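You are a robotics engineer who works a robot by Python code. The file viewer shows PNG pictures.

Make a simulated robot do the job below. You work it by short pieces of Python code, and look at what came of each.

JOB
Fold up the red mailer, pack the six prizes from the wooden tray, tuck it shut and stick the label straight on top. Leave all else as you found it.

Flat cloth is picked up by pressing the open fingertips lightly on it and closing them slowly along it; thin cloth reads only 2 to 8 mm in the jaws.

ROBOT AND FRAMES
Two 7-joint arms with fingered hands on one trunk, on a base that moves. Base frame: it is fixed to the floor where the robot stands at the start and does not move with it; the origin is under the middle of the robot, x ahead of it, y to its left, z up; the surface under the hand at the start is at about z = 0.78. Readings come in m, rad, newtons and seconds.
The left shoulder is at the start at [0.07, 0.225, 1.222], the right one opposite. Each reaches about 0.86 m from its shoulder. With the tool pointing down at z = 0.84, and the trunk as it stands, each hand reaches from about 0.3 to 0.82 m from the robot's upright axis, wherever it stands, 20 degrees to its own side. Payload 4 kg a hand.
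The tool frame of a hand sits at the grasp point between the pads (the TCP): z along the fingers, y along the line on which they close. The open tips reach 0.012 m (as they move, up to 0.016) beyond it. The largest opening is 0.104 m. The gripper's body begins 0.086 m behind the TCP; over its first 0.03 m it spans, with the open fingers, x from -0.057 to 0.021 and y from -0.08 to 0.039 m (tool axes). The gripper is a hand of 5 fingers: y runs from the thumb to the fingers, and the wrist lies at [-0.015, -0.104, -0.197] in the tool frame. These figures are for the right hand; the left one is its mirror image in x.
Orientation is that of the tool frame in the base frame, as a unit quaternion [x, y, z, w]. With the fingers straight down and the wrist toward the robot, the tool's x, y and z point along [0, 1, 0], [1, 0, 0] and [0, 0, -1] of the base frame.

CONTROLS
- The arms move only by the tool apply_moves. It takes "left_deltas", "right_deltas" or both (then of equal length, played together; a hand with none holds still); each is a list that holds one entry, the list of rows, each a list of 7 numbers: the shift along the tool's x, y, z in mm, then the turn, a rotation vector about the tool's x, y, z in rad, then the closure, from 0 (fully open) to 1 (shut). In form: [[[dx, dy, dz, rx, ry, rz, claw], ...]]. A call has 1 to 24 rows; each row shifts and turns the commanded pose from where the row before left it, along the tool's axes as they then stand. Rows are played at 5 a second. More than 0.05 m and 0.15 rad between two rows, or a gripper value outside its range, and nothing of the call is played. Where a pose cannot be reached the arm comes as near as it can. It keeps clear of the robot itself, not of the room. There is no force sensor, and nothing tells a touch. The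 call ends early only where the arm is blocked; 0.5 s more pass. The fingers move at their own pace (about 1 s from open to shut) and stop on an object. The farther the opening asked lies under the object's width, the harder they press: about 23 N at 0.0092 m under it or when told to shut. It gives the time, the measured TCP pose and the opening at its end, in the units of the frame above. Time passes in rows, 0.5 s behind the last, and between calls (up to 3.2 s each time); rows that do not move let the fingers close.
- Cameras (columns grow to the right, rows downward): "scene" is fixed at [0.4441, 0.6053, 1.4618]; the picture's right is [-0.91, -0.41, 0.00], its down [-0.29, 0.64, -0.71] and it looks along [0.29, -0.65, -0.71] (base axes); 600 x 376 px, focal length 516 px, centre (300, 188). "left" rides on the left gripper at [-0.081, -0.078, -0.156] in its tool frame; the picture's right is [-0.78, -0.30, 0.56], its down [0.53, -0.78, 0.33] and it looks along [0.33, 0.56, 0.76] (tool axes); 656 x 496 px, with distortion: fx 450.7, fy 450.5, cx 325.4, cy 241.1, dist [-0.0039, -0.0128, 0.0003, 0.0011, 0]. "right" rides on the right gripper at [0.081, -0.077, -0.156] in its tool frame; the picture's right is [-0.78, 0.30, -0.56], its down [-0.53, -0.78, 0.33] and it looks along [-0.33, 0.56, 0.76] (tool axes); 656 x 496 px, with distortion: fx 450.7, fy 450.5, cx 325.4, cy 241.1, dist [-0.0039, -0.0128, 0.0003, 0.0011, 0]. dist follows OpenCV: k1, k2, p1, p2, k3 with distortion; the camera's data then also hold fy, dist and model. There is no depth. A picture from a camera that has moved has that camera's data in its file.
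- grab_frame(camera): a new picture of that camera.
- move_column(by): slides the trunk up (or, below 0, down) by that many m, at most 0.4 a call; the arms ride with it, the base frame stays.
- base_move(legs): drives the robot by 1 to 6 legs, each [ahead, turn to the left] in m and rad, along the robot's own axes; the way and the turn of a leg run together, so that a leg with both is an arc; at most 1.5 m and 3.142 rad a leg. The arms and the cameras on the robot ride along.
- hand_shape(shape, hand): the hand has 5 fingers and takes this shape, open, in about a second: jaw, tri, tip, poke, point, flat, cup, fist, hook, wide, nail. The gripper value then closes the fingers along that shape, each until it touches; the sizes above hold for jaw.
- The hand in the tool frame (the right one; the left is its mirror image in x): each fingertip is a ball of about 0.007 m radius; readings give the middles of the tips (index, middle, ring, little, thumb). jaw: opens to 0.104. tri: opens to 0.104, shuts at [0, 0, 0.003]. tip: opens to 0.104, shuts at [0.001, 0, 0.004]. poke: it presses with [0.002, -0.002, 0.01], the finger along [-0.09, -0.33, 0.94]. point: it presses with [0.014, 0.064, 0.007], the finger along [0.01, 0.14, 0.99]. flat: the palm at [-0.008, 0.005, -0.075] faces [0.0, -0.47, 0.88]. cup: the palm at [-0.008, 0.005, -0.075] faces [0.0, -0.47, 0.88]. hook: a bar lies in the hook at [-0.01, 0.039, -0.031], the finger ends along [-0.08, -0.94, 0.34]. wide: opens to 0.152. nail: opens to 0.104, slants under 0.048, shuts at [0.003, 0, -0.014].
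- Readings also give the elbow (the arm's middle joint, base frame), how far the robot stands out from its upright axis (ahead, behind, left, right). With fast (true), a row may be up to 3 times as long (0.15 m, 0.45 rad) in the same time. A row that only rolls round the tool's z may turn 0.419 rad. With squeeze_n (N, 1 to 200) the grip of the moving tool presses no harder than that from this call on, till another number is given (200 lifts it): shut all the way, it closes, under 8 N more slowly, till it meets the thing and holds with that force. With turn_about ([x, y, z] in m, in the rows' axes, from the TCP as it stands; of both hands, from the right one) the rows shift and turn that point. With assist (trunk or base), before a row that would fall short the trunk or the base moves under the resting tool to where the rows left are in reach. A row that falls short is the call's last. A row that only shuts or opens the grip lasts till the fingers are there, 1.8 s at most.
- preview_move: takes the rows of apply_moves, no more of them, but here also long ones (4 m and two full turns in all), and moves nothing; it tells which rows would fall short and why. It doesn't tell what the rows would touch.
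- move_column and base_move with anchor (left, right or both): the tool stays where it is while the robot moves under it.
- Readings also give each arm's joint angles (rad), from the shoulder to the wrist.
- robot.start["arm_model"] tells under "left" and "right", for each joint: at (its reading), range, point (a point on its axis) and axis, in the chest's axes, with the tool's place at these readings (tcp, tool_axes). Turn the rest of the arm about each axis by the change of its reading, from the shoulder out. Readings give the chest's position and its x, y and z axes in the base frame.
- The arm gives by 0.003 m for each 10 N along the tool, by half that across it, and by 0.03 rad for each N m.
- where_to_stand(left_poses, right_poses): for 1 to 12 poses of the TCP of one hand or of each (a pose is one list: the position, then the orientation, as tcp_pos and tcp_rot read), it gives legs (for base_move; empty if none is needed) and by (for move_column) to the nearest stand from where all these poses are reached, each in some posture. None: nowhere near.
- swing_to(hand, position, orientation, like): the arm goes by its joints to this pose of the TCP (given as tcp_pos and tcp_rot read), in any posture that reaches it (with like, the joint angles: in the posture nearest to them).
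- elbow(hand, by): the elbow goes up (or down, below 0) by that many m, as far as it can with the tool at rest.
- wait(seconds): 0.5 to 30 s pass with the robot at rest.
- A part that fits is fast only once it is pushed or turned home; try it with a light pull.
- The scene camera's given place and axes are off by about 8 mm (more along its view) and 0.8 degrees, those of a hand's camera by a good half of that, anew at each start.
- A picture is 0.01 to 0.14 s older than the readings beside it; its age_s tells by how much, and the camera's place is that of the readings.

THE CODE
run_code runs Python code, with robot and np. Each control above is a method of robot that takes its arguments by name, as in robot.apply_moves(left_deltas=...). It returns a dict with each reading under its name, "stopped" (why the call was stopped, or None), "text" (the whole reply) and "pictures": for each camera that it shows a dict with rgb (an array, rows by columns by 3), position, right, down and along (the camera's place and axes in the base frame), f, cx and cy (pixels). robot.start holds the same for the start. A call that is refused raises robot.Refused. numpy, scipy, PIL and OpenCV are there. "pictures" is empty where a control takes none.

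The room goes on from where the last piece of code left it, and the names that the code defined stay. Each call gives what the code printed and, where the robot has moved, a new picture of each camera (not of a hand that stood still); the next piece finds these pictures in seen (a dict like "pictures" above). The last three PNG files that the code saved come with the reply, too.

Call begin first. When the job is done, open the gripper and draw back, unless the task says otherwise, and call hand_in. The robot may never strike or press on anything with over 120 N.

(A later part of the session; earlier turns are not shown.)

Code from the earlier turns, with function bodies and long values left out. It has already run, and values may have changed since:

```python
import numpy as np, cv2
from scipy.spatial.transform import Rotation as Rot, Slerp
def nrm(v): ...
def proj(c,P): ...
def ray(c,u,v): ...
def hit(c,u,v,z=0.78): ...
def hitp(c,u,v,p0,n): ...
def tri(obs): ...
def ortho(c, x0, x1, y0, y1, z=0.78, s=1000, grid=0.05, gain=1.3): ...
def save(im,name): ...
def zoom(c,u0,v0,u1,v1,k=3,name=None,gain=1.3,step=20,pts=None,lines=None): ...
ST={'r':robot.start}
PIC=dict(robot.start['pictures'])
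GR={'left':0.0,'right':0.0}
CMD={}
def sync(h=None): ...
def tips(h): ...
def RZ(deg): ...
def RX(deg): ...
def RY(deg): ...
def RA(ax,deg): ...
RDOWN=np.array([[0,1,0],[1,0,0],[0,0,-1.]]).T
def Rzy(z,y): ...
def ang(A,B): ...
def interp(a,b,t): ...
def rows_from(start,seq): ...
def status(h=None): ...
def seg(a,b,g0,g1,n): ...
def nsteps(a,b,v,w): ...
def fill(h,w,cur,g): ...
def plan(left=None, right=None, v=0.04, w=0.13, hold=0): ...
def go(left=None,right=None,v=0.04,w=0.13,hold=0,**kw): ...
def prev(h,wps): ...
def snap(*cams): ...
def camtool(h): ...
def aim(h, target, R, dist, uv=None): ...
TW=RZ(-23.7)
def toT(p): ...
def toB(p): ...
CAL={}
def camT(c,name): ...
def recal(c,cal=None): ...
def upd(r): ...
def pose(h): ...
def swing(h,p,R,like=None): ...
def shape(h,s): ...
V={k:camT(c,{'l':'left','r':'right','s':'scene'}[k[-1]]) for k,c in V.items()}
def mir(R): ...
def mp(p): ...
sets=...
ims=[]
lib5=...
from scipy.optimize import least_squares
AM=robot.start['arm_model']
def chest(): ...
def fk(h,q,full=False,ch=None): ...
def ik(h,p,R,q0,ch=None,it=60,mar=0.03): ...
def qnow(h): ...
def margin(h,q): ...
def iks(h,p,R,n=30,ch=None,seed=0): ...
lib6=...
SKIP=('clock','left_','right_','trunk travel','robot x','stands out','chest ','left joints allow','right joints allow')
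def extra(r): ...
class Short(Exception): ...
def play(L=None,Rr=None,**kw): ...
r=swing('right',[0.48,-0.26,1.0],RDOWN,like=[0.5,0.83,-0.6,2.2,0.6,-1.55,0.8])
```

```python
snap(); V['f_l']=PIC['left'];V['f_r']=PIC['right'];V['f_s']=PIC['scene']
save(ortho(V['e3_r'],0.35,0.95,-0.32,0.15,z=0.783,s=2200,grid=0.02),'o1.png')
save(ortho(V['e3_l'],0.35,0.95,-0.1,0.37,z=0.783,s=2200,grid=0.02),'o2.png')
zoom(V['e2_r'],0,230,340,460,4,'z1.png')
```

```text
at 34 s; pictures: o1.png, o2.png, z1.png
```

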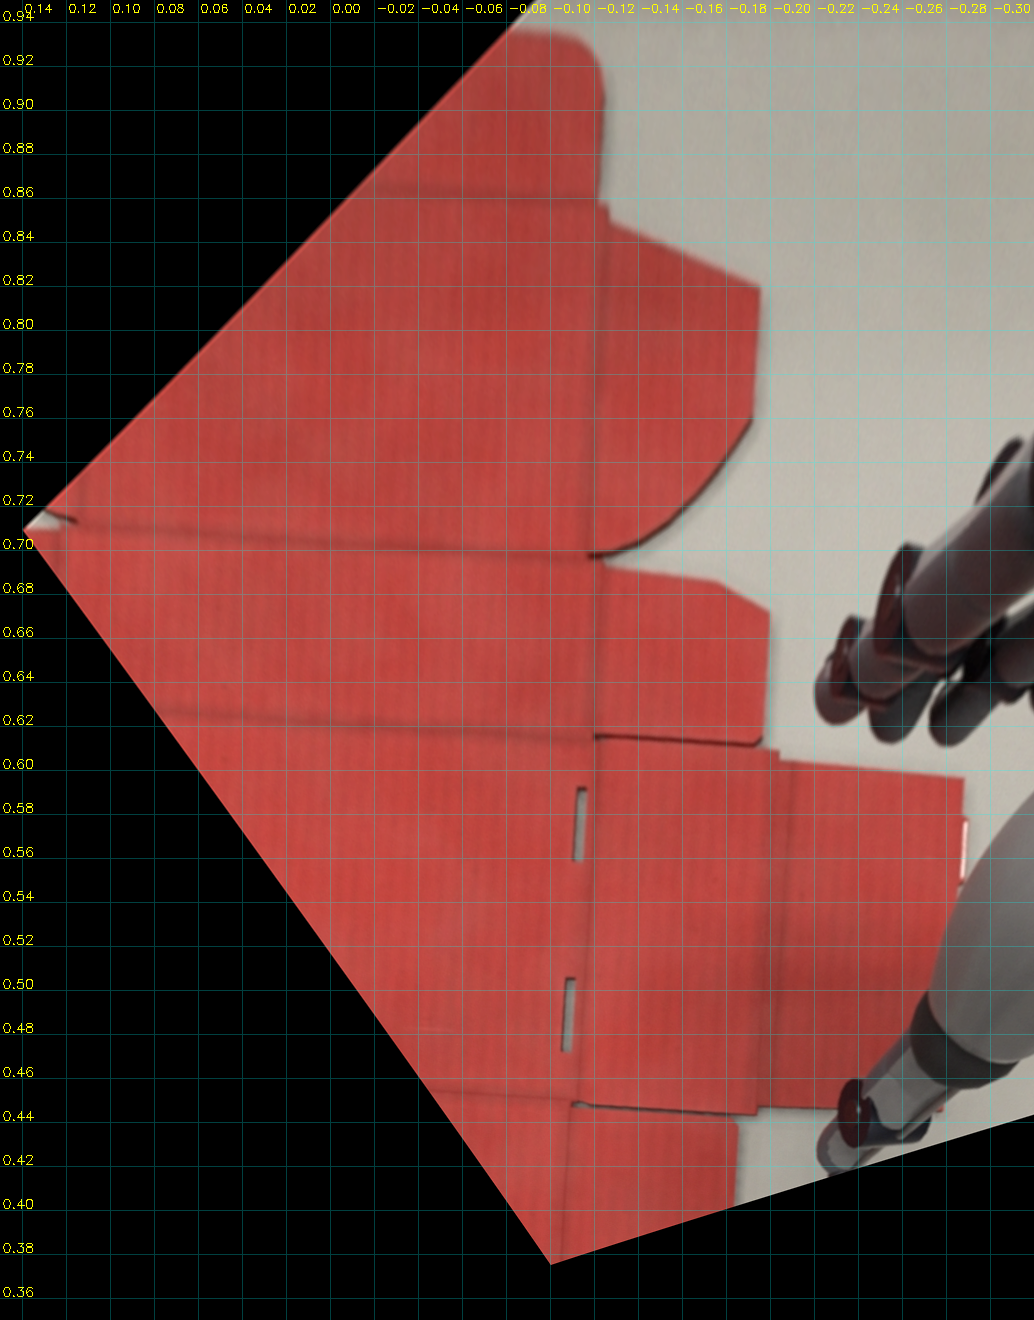

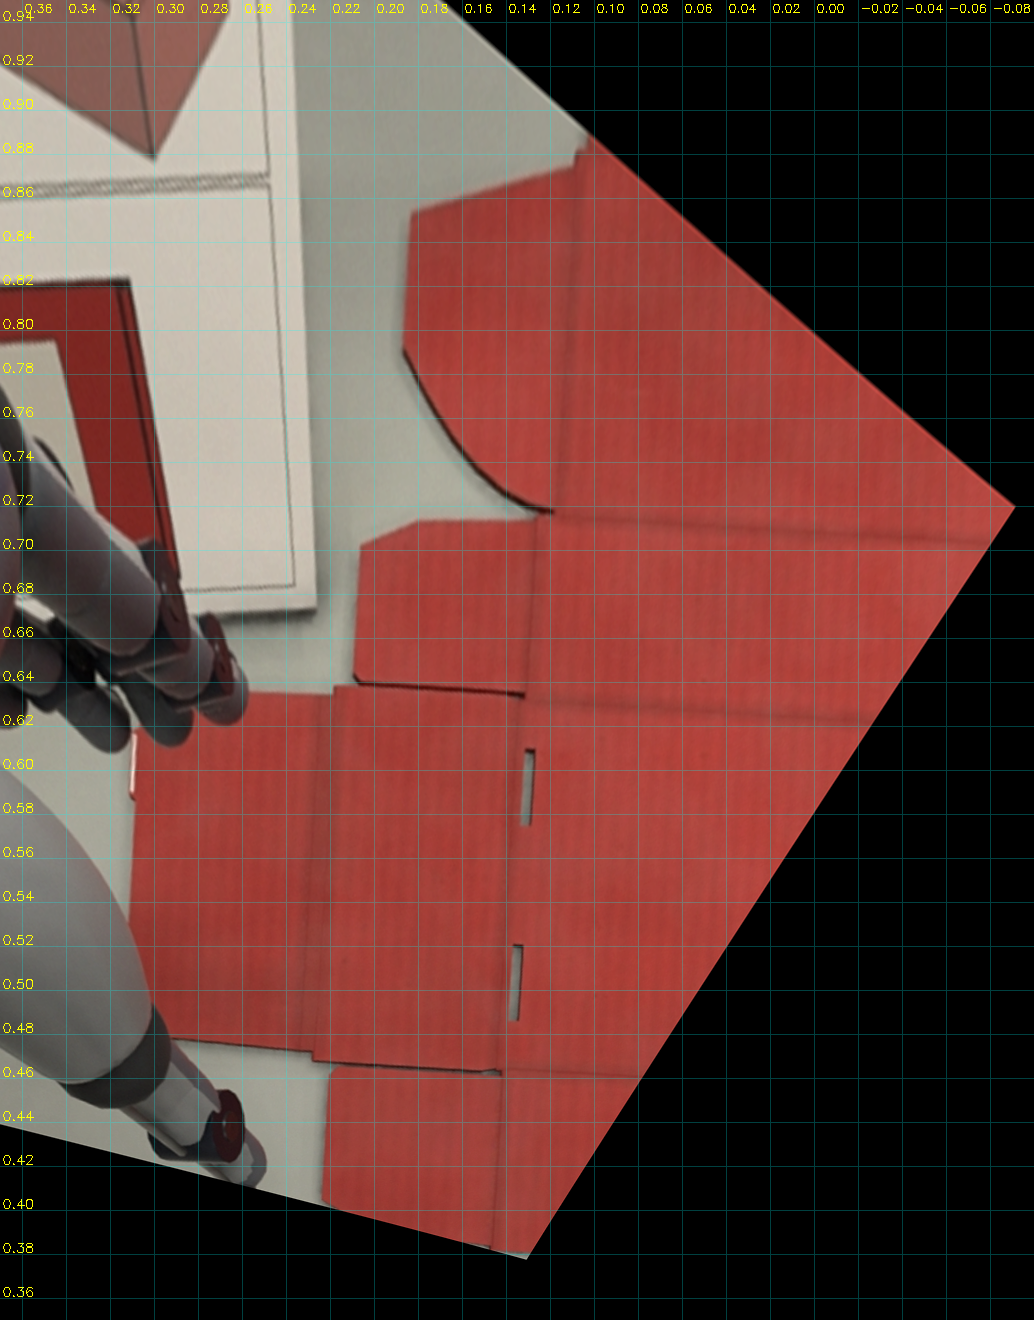

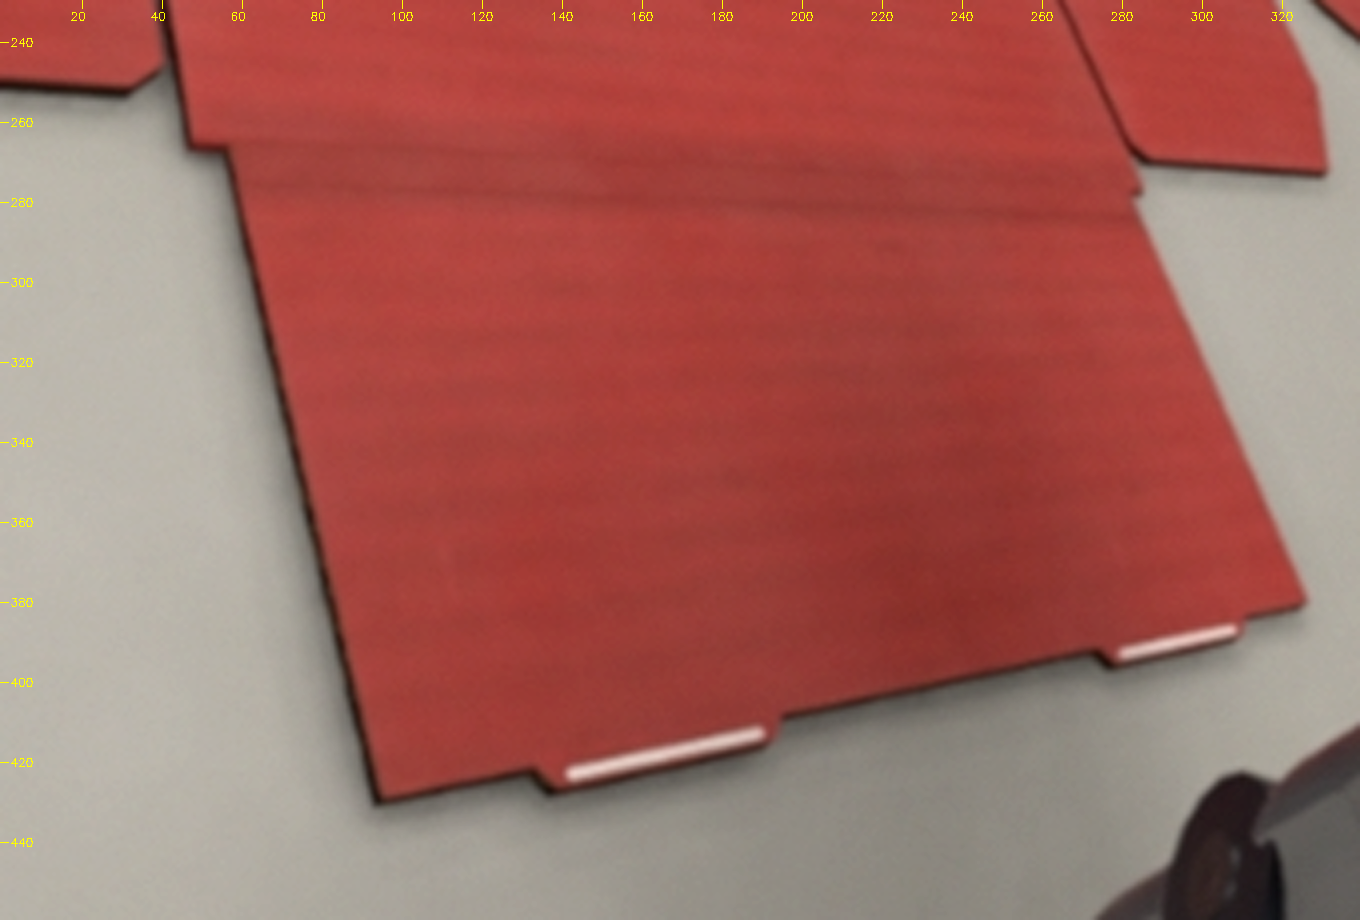

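```python
F={'sRF':(0.489,-0.1085),'sRB':(0.5755,-0.1135),'sLF':(0.503,0.1355),'sLB':(0.592,0.130),
'iRB':(0.597,-0.288),'iRF':(0.446,-0.279),'nRB':(0.607,-0.204),'nRF':(0.444,-0.190),'eRB':(0.678,-0.192),'wR1':(0.82,-0.196),'wR2':(0.758,-0.191),'tR':(0.854,-0.126),'eRF':(0.381,-0.174),'vR':(0.696,-0.135),
'iLB':(0.636,0.307),'iLF':(0.480,0.315),'nLB':(0.638,0.215),'nLF':(0.468,0.225),'eLB':(0.706,0.2),'wL1':(0.853,0.183),'wL2':(0.79,0.187),'tL':(0.877,0.109),'eLF':(0.400,0.217),'vL':(0.716,0.14),
'notch':(0.384,0.022),'kR':(0.928,-0.117),'kL':(0.943,0.095)}
F={k:np.array([*v,0.783]) for k,v in F.items()}
def red(im):
    im=im.astype(np.float32);return np.clip(((im[...,0]-im[...,1])/(im[...,0]+im[...,1]+5))/0.45,0,1)
def patch(c,P,r,s=2000,f=red):
    n=int(r*s);X,Y=np.meshgrid(P[0]-np.arange(-n,n+1)/s,P[1]-np.arange(-n,n+1)/s,indexing='ij')
    uv=proj(c,np.stack([X.ravel(),Y.ravel(),np.full(X.size,P[2])],1)).reshape(2*n+1,2*n+1,2)
    H,W=c['rgb'].shape[:2]
    if not np.isfinite(uv).all(): return None
    m=n//4
    u=uv[m:-m,m:-m]
    if u[...,0].min()<0 or u[...,1].min()<0 or u[...,0].max()>W-1 or u[...,1].max()>H-1: return None
    uv=uv.astype(np.float32)
    return f(cv2.remap(c['rgb'],uv[...,0],uv[...,1],cv2.INTER_CUBIC,borderMode=cv2.BORDER_REPLICATE))
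def lum(im):
    im=im.astype(np.float32);g=im[...,1];return cv2.GaussianBlur(g/np.median(im[...,0]),(0,0),1.5)
def match(T,I):
    m=cv2.matchTemplate(I,T,cv2.TM_CCOEFF_NORMED);_,mx,_,(j,i)=cv2.minMaxLoc(m)
    if i in (0,m.shape[0]-1) or j in (0,m.shape[1]-1): return None
    di=0.5*(m[i-1,j]-m[i+1,j])/(m[i-1,j]-2*m[i,j]+m[i+1,j]);dj=0.5*(m[i,j-1]-m[i,j+1])/(m[i,j-1]-2*m[i,j]+m[i,j+1])
    return i+di-(m.shape[0]-1)/2,j+dj-(m.shape[1]-1)/2,mx
def collect(rs):
    OB=[]
    for k,P in F.items():
        vs={n:recal(c) for n,c in V.items() if n not in('e0_s','e1_s','e2_s','e3_s','a_s','b_s')}
        big={n:patch(c,P,0.02+rs,f=lum) for n,c in vs.items()};big={n:b for n,b in big.items() if b is not None}
        best=[]
        for ref in big:
            if ref[-1]=='s':continue
            T=patch(vs[ref],P,0.02,f=lum)
            if T is None: continue
            o=[]
            for n,I in big.items():
                m=match(T,I)
                if m and m[2]>(0.8 if k[0]=='s' else 0.93): o.append((k,n,proj(vs[n],P-[m[0]/2000,m[1]/2000,0])[0]))
            if len(o)>len(best):best=o
        if len(best)>=3: OB+=best
    return OB
def ba(OB):
    ks=sorted({o[0] for o in OB});nm=['left','right','scene']
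    def unpack(x): return {n:x[6*i:6*i+6] for i,n in enumerate(nm)},{k:x[18+3*i:21+3*i] for i,k in enumerate(ks)}
    byv={}
    for k,n,uv in OB: byv.setdefault(n,[]).append((k,uv))
    def res(x):
        cal,Ps=unpack(x);r=[]
        for n,l in byv.items():
            c=recal(V[n],cal);r+=list((proj(c,[Ps[k] for k,_ in l])-[uv for _,uv in l]).ravel())
        for n in nm: r+=list(cal[n]/([0.004]*3+[0.008]*3)*(0.5 if n=='scene' else 1))
        return np.array(r)
    x0=np.r_[np.concatenate([CAL.get(n,np.zeros(6)) for n in nm]),np.concatenate([F[k] for k in ks])]
    s=least_squares(res,x0,loss='soft_l1',f_scale=1.0,x_scale=0.001)
    cal,Ps=unpack(s.x);CAL.update(cal);F.update(Ps);print('rms',np.sqrt(np.mean(s.fun**2)),np.median(abs(s.fun)),len(OB));return ks
for rs in (0.016,0.008,0.006):
    OB=collect(rs);ks=ba(OB)
print(CAL)
for k in ks: print(k,F[k],[n for a,n,_ in OB if a==k])
```

```text
rms 0.9439494113656748 0.41531321074725014 170
rms 0.7493305025265085 0.344034342189957 209
rms 0.7442640188432975 0.3358650001235617 212
{'left': array([ 0.0019,  0.0036,  0.0062, -0.0053,  0.004 , -0.0015]), 'right': array([-0.0064, -0.0027, -0.0027, -0.0065,  0.0027, -0.0089]), 'scene': array([ 0.0041,  0.0007, -0.0092,  0.0092, -0.0017,  0.0118])}
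eLB [0.6972 0.2007 0.7797] ['a_l', 'c_s', '0_s', '0_l', 'd_l', 'e0_l', 'e1_l', 'e2_l', 'e2_r', 'e3_l', 'f_l', 'f_s']
eLF [0.4007 0.2172 0.7785] ['a_l', '0_s', '0_l', 'd_l']
eRB [ 0.676  -0.1868  0.7814] ['a_r', 'c_r', 'c_s', '0_s', '0_r', 'd_r', 'e0_r', 'e1_r', 'e2_r', 'e3_r', 'f_r']
iLB [0.631  0.307  0.7799] ['a_l', 'c_s', '0_s', '0_l', 'd_l', 'e0_l', 'e1_l', 'e2_l', 'f_l', 'f_s']
iLF [0.4744 0.3161 0.7781] ['a_l', 'c_s', '0_s', '0_l', 'd_l', 'e1_l', 'e2_l', 'f_l', 'f_s']
iRB [ 0.5923 -0.2834  0.7831] ['a_r', 'c_r', 'c_s', '0_s', 'd_r', 'e0_r', 'e2_r', 'e3_r', 'f_r']
iRF [ 0.4428 -0.2795  0.7805] ['c_r', 'c_s', 'd_r', 'f_r', 'f_s']
kL [0.9386 0.0909 0.7852] ['c_r', 'e1_r', 'e2_r']
kR [ 0.9199 -0.1142  0.7828] ['a_r', 'c_r', 'c_s', '0_s', '0_r', 'e0_r', 'e1_l', 'e2_l', 'e3_r', 'f_s']
nLB [0.6328 0.2174 0.7795] ['a_l', 'c_r', 'c_s', '0_s', '0_l', 'd_l', 'e0_l', 'e1_l', 'e2_l', 'e3_l', 'f_l', 'f_s']
nLF [0.465  0.227  0.7781] ['a_l', 'c_s', '0_s', '0_l', 'd_l', 'e0_l', 'e1_l', 'e2_l', 'e3_l', 'f_l', 'f_s']
nRB [ 0.6016 -0.2035  0.7814] ['a_r', 'c_r', 'c_s', '0_s', '0_r', 'd_r', 'e0_r', 'e1_r', 'e2_r', 'e3_r', 'f_r']
nRF [ 0.4404 -0.1893  0.7813] ['c_r', 'd_r', 'e0_r', 'e1_r', 'e3_r', 'f_r', 'f_s']
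sLB [0.5896 0.1336 0.779 ] ['c_r', 'c_s', '0_s', '0_l', 'd_l', 'e0_l', 'e1_l', 'e3_l', 'f_l', 'f_s']
sLF [0.4989 0.1386 0.7781] ['c_r', 'c_s', '0_s', '0_l', 'e0_l', 'e1_l', 'e3_l']
sRB [ 0.5684 -0.1151  0.781 ] ['a_r', 'c_r', 'c_s', '0_r', 'd_r', 'e0_r', 'e1_r', 'e3_r', 'f_r']
sRF [ 0.4835 -0.1091  0.7823] ['c_r', 'e0_r', 'e1_r', 'e3_r']
tL [0.8704 0.111  0.7821] ['c_r', 'c_s', '0_s', 'd_l', 'e0_l', 'e1_r', 'e2_r', 'f_s']
tR [ 0.8427 -0.109   0.782 ] ['a_r', 'c_r', 'c_s', '0_s', '0_r', 'd_r', 'e0_r', 'e1_l', 'e2_l', 'e3_r', 'f_s']
vL [0.714  0.1463 0.7796] ['c_r', 'c_s', '0_s', 'd_l', 'e0_l', 'e2_l', 'e2_r', 'e3_l', 'f_l', 'f_s']
vR [ 0.6965 -0.1373  0.78  ] ['a_r', 'c_r', 'c_s', '0_s', '0_r', 'd_r', 'e0_r', 'e2_r', 'e3_r', 'f_r']
wL1 [0.8429 0.1755 0.7826] ['d_l', 'e0_l', 'e1_r', 'e2_r', 'e3_l', 'f_l']
wL2 [0.7854 0.1858 0.7777] ['d_l', 'e0_l', 'e3_l', 'f_l']
wR1 [ 0.815  -0.1956  0.7819] ['a_r', 'c_s', '0_s', '0_r', 'd_r', 'e0_r', 'e2_r', 'e3_r', 'f_r', 'f_s']
wR2 [ 0.7504 -0.1893  0.781 ] ['a_r', 'c_s', '0_s', 'd_r', 'e0_r', 'e1_r', 'e2_r', 'e3_r', 'f_r']
at 34 s; pictures: none, as the robot has not moved
```

```python
CT={h:camtool(h) for h in ['left','right']}
Rl=mir(RZ(60)@RY(-25)@RDOWN)
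pl=aim('left',[0.5,-0.05,0.95],Rl,0.36,uv=(480,230));print(pl)
go(left=[(pl,Rl)],right=[([0.5,-0.06,0.90],RDOWN)]);status()
TIPS={};ims=[]
for s in ['jaw','tip','nail']:
    shape('right',s);row=[]
    for g in [0,0.3,0.55,0.7,0.85,1.0]:
        go(right=[(None,None,g)],hold=1)
        TIPS[s,g]=np.array(ST['r']['right_fingertips']);print(s,g,ST['r']['right_finger_gap'],np.round(TIPS[s,g]*1000).astype(int).tolist())
        if g in (0,0.7,1.0):
            snap('left');row.append(PIC['left']['rgb'][0:400,256:656])
    ims.append(np.hstack(row))
save(np.clip(np.vstack(ims)*1.5,0,255).astype(np.uint8),'m.png')
```

```text
[0.4816 0.1083 1.0648]
left p=[0.4814 0.109  1.063 ] gap=0.1038 q=[ 0.67  0.93 -0.55  2.16  1.41 -0.94 -0.16] err(mm)=[-0.2  0.7 -1.8] ang=0.006
right p=[ 0.4994 -0.0605  0.8993] gap=0.1037 q=[ 0.64  0.37 -0.93  2.    0.22 -1.69  0.98] err(mm)=[-0.6 -0.5 -0.7] ang=0.001
jaw 0 0.1037 [[6, 58, 3], [-11, 59, 4], [-27, 59, 0], [-42, 57, -19], [0, -58, 2]]
jaw 0.3 0.073 [[6, 43, 4], [-12, 44, 4], [-28, 44, 0], [-41, 45, -13], [0, -44, 3]]
jaw 0.55 0.047 [[6, 30, 5], [-11, 30, 2], [-26, 31, 0], [-43, 33, -12], [0, -30, 1]]
jaw 0.7 0.031 [[6, 22, 4], [-11, 23, 3], [-27, 22, 0], [-42, 25, -12], [0, -23, 3]]
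jaw 0.85 0.0156 [[6, 14, 4], [-10, 14, 4], [-27, 15, 0], [-43, 18, -12], [0, -16, 3]]
jaw 1.0 0.0 [[8, 2, 4], [-13, 2, 3], [-26, 3, 1], [-43, 6, -12], [-2, 0, 1]]
tip 0 0.0974 [[0, 57, 3], [-9, -4, -47], [-25, -9, -54], [-36, -8, -61], [1, -60, 2]]
tip 0.3 0.073 [[0, 43, 4], [-9, -4, -47], [-26, -6, -55], [-36, -8, -61], [0, -43, 2]]
tip 0.55 0.0464 [[0, 31, 4], [-9, -4, -47], [-26, -6, -55], [-37, -8, -62], [0, -32, 3]]
tip 0.7 0.0338 [[0, 23, 4], [-9, -4, -47], [-24, -6, -57], [-36, -8, -62], [0, -24, 3]]
tip 0.85 0.0157 [[0, 14, 4], [-9, -4, -47], [-24, -6, -57], [-36, -8, -62], [0, -16, 2]]
tip 1.0 0.0 [[2, 2, 4], [-9, -5, -49], [-25, -7, -57], [-36, -8, -62], [-1, -6, 3]]
nail 0 0.0972 [[1, 58, 2], [-8, -4, -47], [-24, -8, -55], [-36, -9, -62], [0, -59, 1]]
nail 0.3 0.0738 [[0, 43, 3], [-9, -5, -47], [-25, -7, -55], [-37, -7, -62], [0, -45, 2]]
nail 0.55 0.0464 [[2, 30, -15], [-9, -5, -47], [-25, -7, -55], [-37, -8, -63], [1, -30, -14]]
nail 0.7 0.0319 [[3, 23, -13], [-9, -5, -47], [-25, -7, -55], [-36, -8, -60], [1, -24, -15]]
nail 0.85 0.015 [[3, 14, -14], [-9, -5, -47], [-25, -7, -55], [-37, -8, -62], [2, -15, -16]]
nail 1.0 0.0 [[4, 3, -14], [-9, -4, -50], [-25, -7, -58], [-36, -8, -64], [2, -8, -15]]
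at 62 s; pictures: scene, right, left, m.png
```

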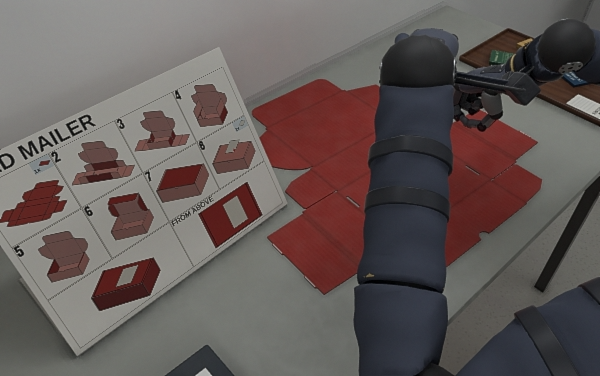

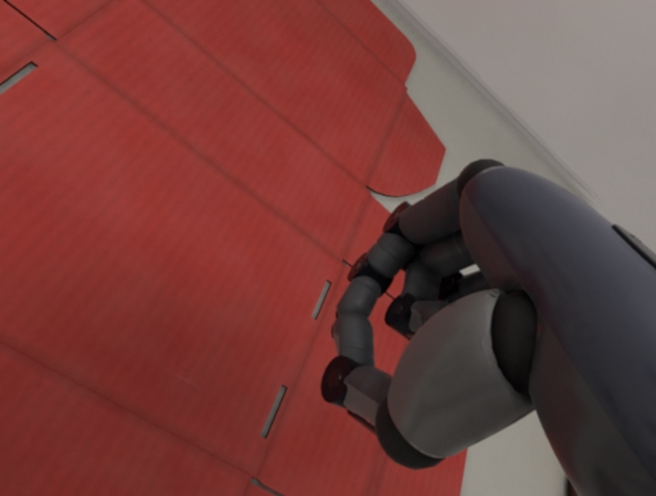

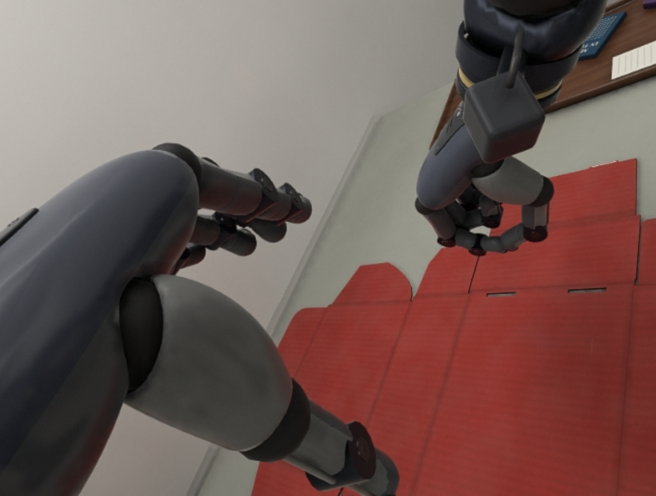

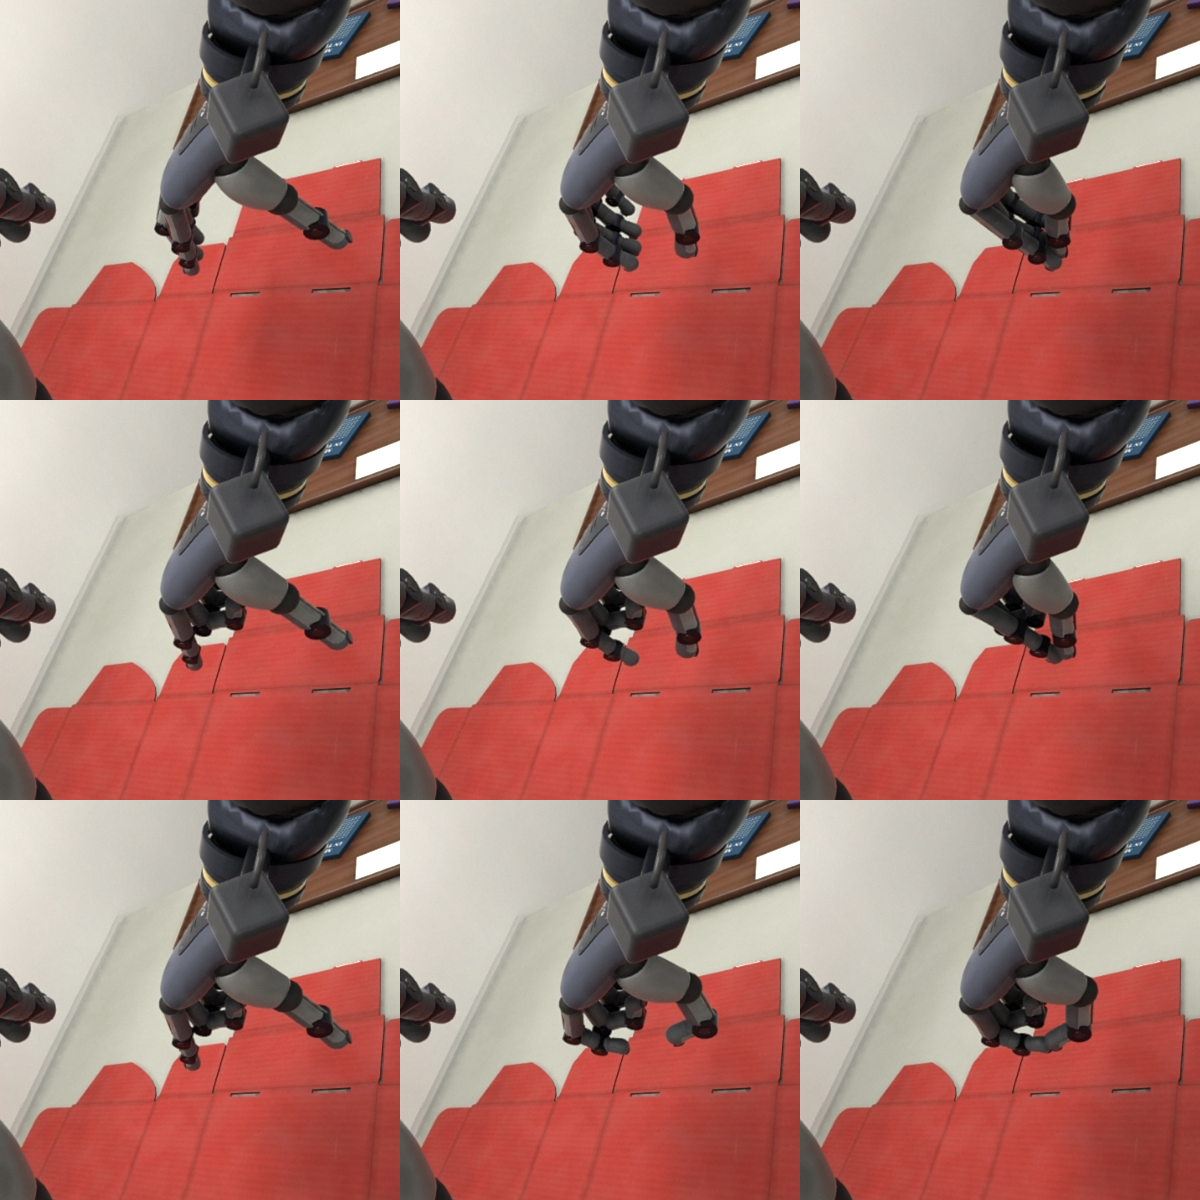

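```python
Rl=mir(RZ(65)@RY(-45)@RDOWN)
pl=aim('left',[0.5,-0.06,1.0],Rl,0.25,uv=(490,250));print(pl)
go(left=[([0.5,0.2,1.05],Rl)])
go(right=[([0.5,-0.06,0.98],RDOWN,0.6)]);go(left=[(pl,Rl)]);status()
ims=[];HV={}
for s,g in [('nail',0.6),('jaw',0),('point',0),('poke',0),('flat',0),('hook',0),('jaw',0.85),('fist',0)]:
    shape('right',s)
    go(right=[(None,None,g)],hold=1)
    TIPS[s,g]=np.array(ST['r']['right_fingertips']);print(s,g,ST['r']['right_finger_gap'],np.round(TIPS[s,g]*1000).astype(int).tolist())
    snap('left');HV[s,g]=(PIC['left'],pose('right'));ims.append(PIC['left']['rgb'][0:400,256:656])
save(np.clip(np.vstack([np.hstack(ims[:4]),np.hstack(ims[4:])])*1.5,0,255).astype(np.uint8),'m.png')
zoom(HV['nail',0.6][0],380,170,620,330,6,'z1.png',gain=2)
zoom(HV['jaw',0][0],330,170,656,350,5,'z2.png',gain=2)
```

```text
[0.5321 0.0306 1.0338]
left p=[0.5321 0.0306 1.0323] gap=0.1038 q=[ 0.55  0.68 -0.61  1.91  1.6  -0.62 -0.66] err(mm)=[-0.1 -0.  -1.5] ang=0.007
right p=[ 0.5003 -0.0598  0.9785] gap=0.0423 q=[ 0.78  0.32 -0.85  2.06  0.33 -1.89  0.96] err(mm)=[ 0.3  0.2 -1.5] ang=0.002
nail 0.6 0.0421 [[0, 28, -14], [-8, -4, -47], [-25, -8, -54], [-36, -7, -62], [1, -28, -16]]
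jaw 0 0.1026 [[7, 55, 3], [-12, 59, 5], [-28, 60, 0], [-44, 57, -19], [0, -59, 2]]
point 0 0.0 [[14, 63, 0], [-10, -7, -56], [-25, -11, -62], [-36, -10, -67], [17, 32, -27]]
poke 0 0.0 [[2, 0, 3], [-9, -4, -48], [-25, -7, -56], [-37, -8, -62], [6, -3, -41]]
flat 0 0.0 [[11, 92, -19], [-11, 107, -20], [-33, 98, -24], [-54, 76, -36], [41, 55, -47]]
hook 0 0.04 [[8, 34, -17], [-10, 38, -11], [-28, 32, -15], [-45, 22, -30], [49, 49, -43]]
jaw 0.85 0.0144 [[6, 15, 4], [-10, 15, 4], [-28, 16, 0], [-43, 17, -12], [0, -15, 3]]
fist 0 0.0 [[6, -4, -58], [-9, -7, -57], [-25, -10, -63], [-36, -10, -67], [20, 18, -19]]
at 83 s; pictures: scene, right, left, m.png, z1.png, z2.png
```

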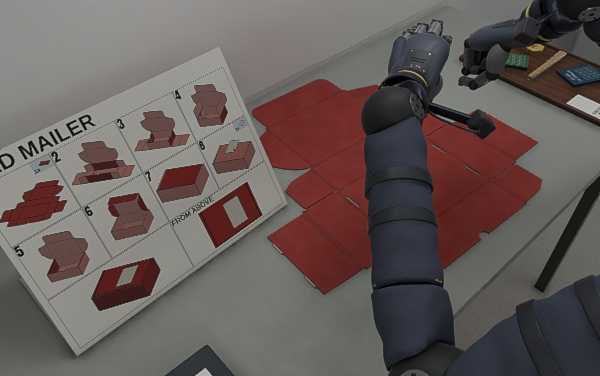

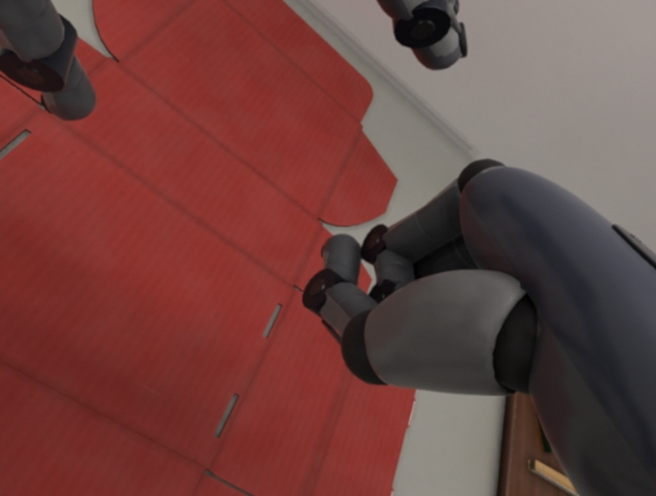

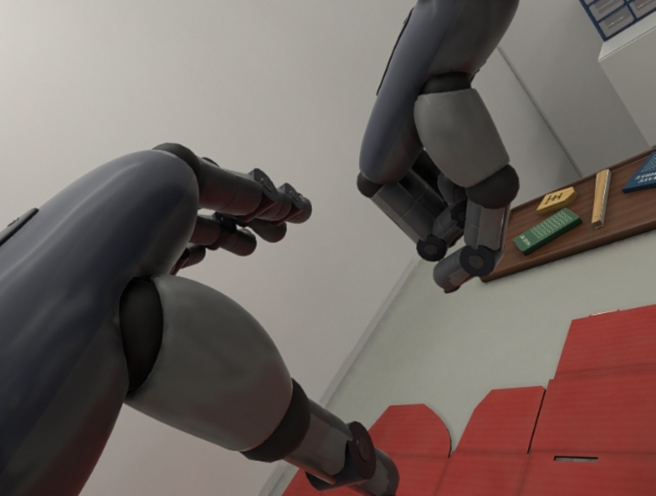

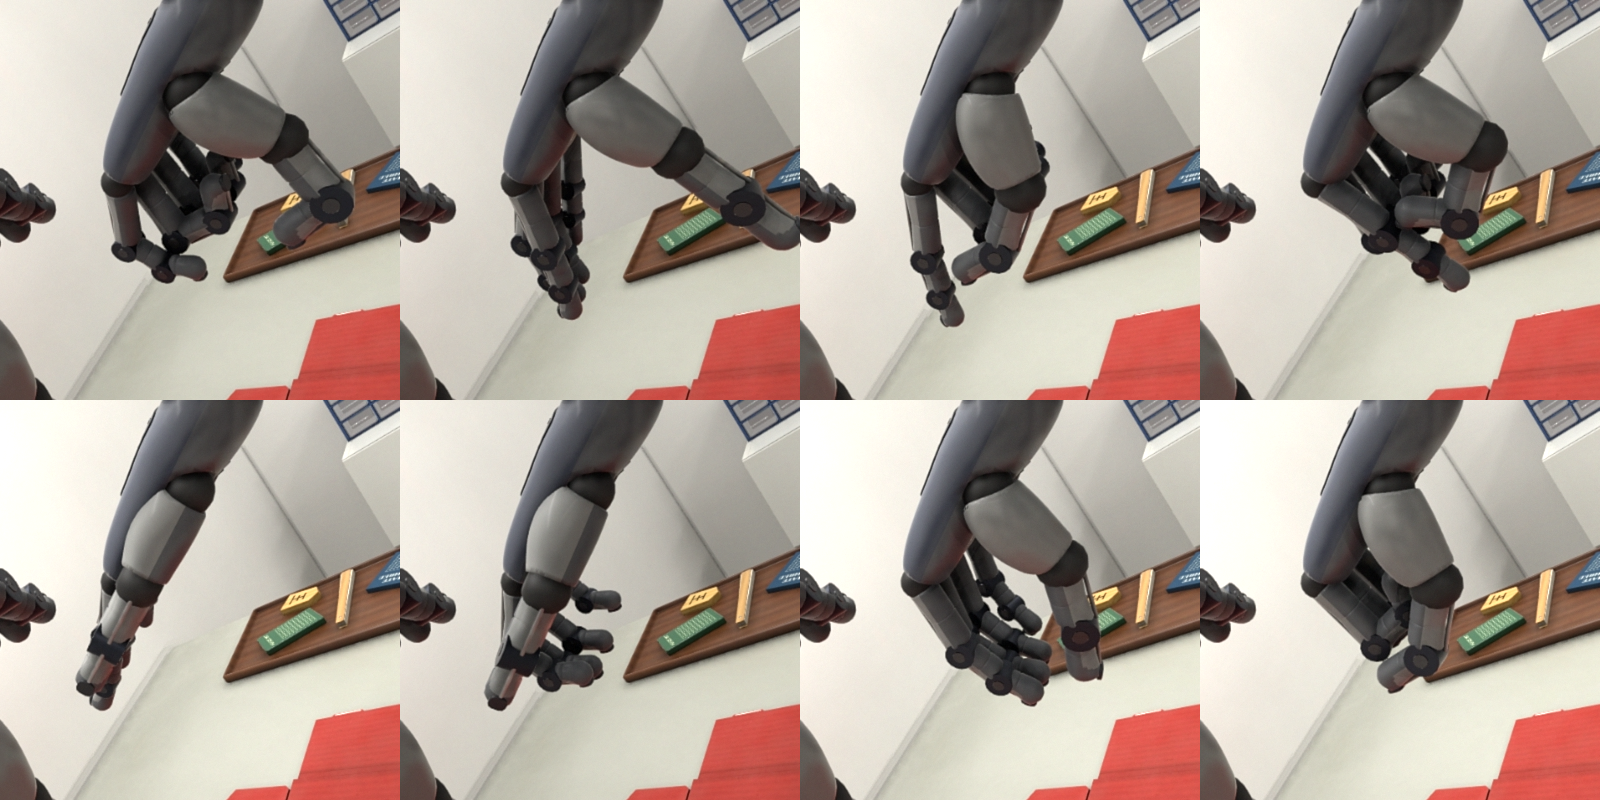

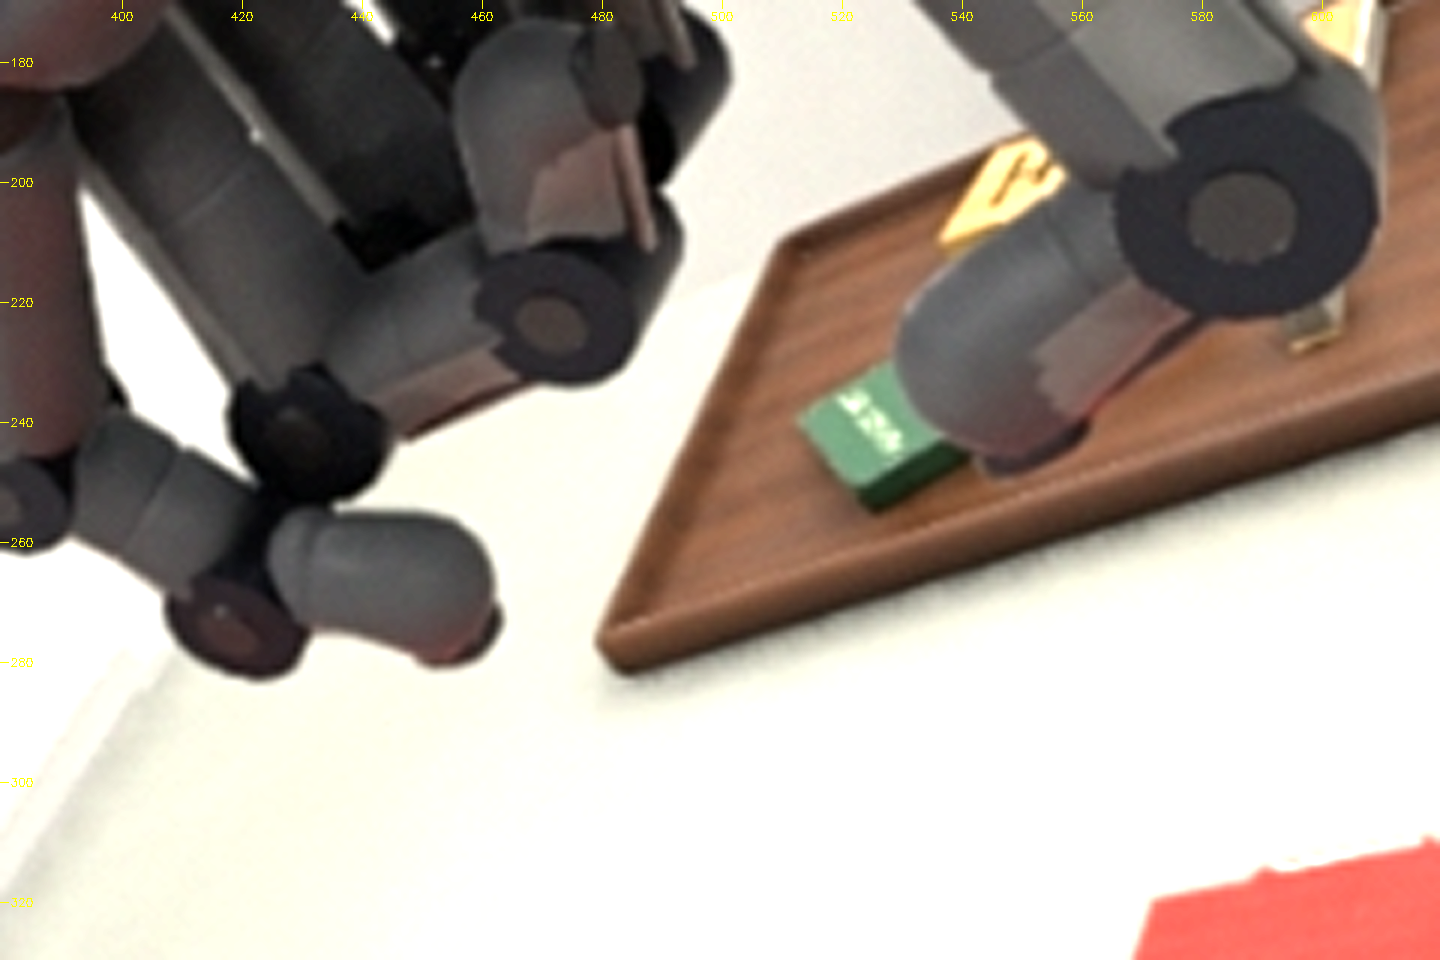

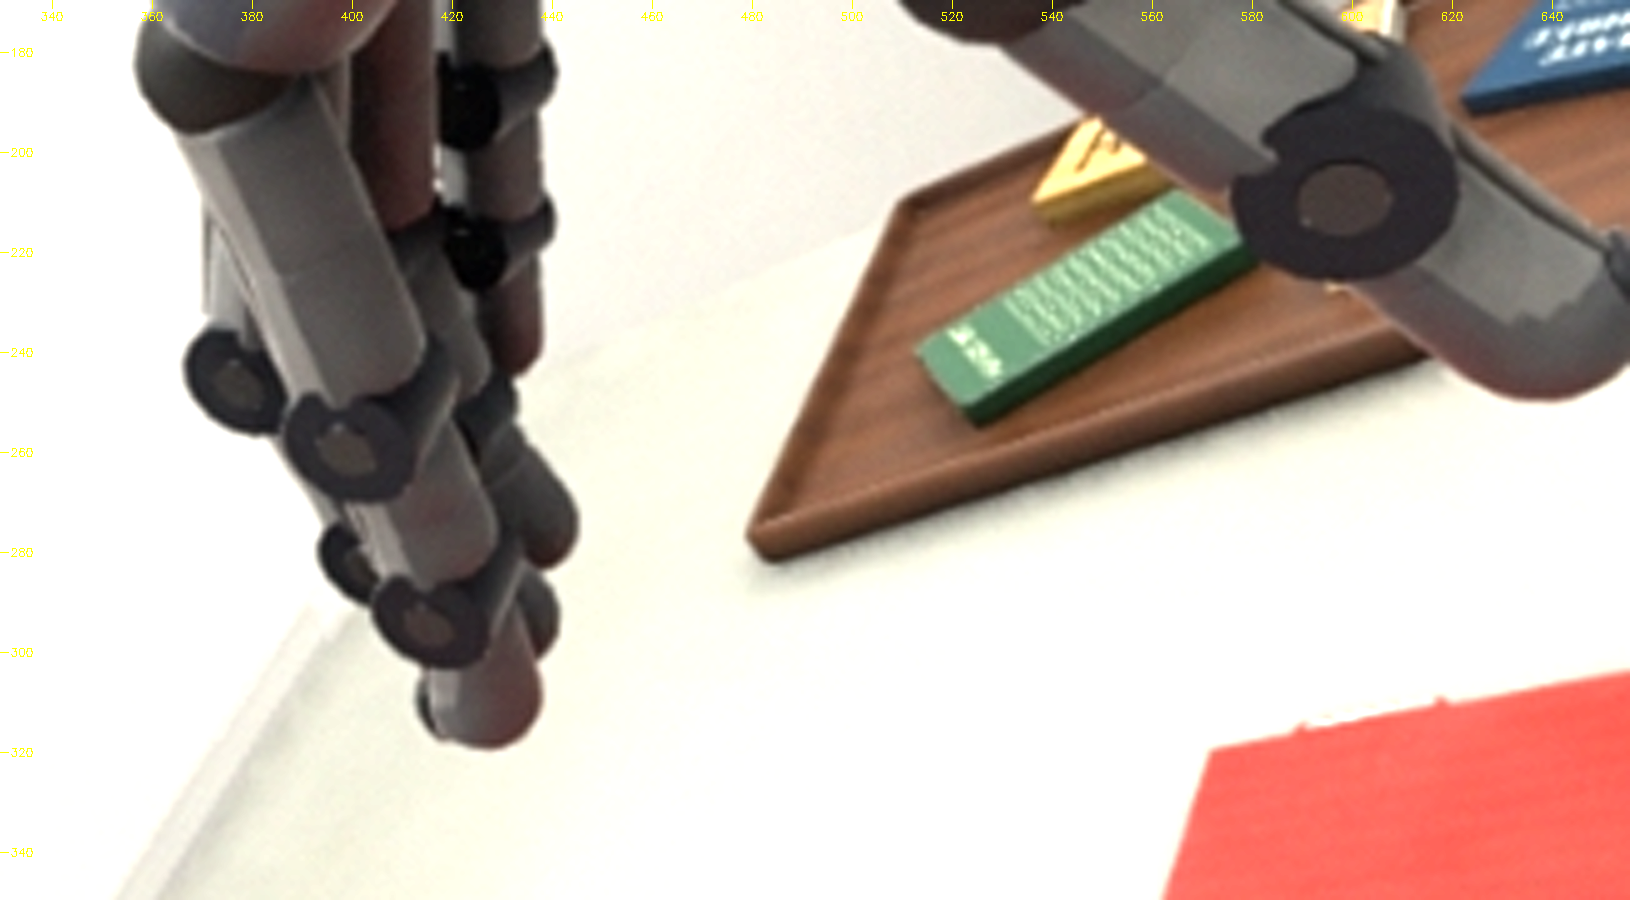

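```python
def toolview(key,x=0.006,s=4000):
    c,(p,R)=HV[key]
    Z,Y=np.meshgrid(np.arange(-0.14,0.03,1/s),np.arange(0.12,-0.09,-1/s),indexing='ij')
    P=p+np.stack([np.full(Z.size,x),Y.ravel(),Z.ravel()],1)@R.T
    uv=np.nan_to_num(proj(c,P),nan=-9).reshape(*Z.shape,2).astype(np.float32)
    im=np.clip(cv2.remap(c['rgb'],uv[...,0],uv[...,1],cv2.INTER_CUBIC)*1.8,0,255).astype(np.uint8)
    ov=im.copy()
    for z in np.arange(-0.14,0.03,0.02):
        r=int((z+0.14)*s);cv2.line(ov,(0,r),(2000,r),(0,200,255),1);cv2.putText(im,'%d'%round(z*1000),(2,r-2),0,0.45,(0,0,255),1);cv2.putText(ov,'%d'%round(z*1000),(2,r-2),0,0.45,(0,0,255),1)
    for y in np.arange(-0.08,0.12,0.02):
        r=int((0.12-y)*s);cv2.line(ov,(r,0),(r,2000),(0,200,255),1);cv2.putText(im,'%d'%round(y*1000),(r+2,12),0,0.45,(0,0,255),1);cv2.putText(ov,'%d'%round(y*1000),(r+2,12),0,0.45,(0,0,255),1)
    im=cv2.addWeighted(im,0.6,ov,0.4,0)
    for t in TIPS[key][[0,4]]:
        cv2.circle(im,(int((0.12-t[1])*s),int((t[2]+0.14)*s)),int(0.007*s),(0,255,0),1)
    return im
save(np.vstack([np.hstack([toolview(('nail',0.6)),toolview(('jaw',0))]),np.hstack([toolview(('jaw',0.85)),toolview(('poke',0))])]),'m.png')
save(np.hstack([toolview(('point',0),x=0.014),toolview(('flat',0),x=0.011)]),'m2.png')
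print(HV['nail',0.6][1][1].T@(HV['nail',0.6][0]['position']-HV['nail',0.6][1][0]))
```

```text
[ 0.2018 -0.1074 -0.1045]
at 83 s; pictures: m.png, m2.png
```

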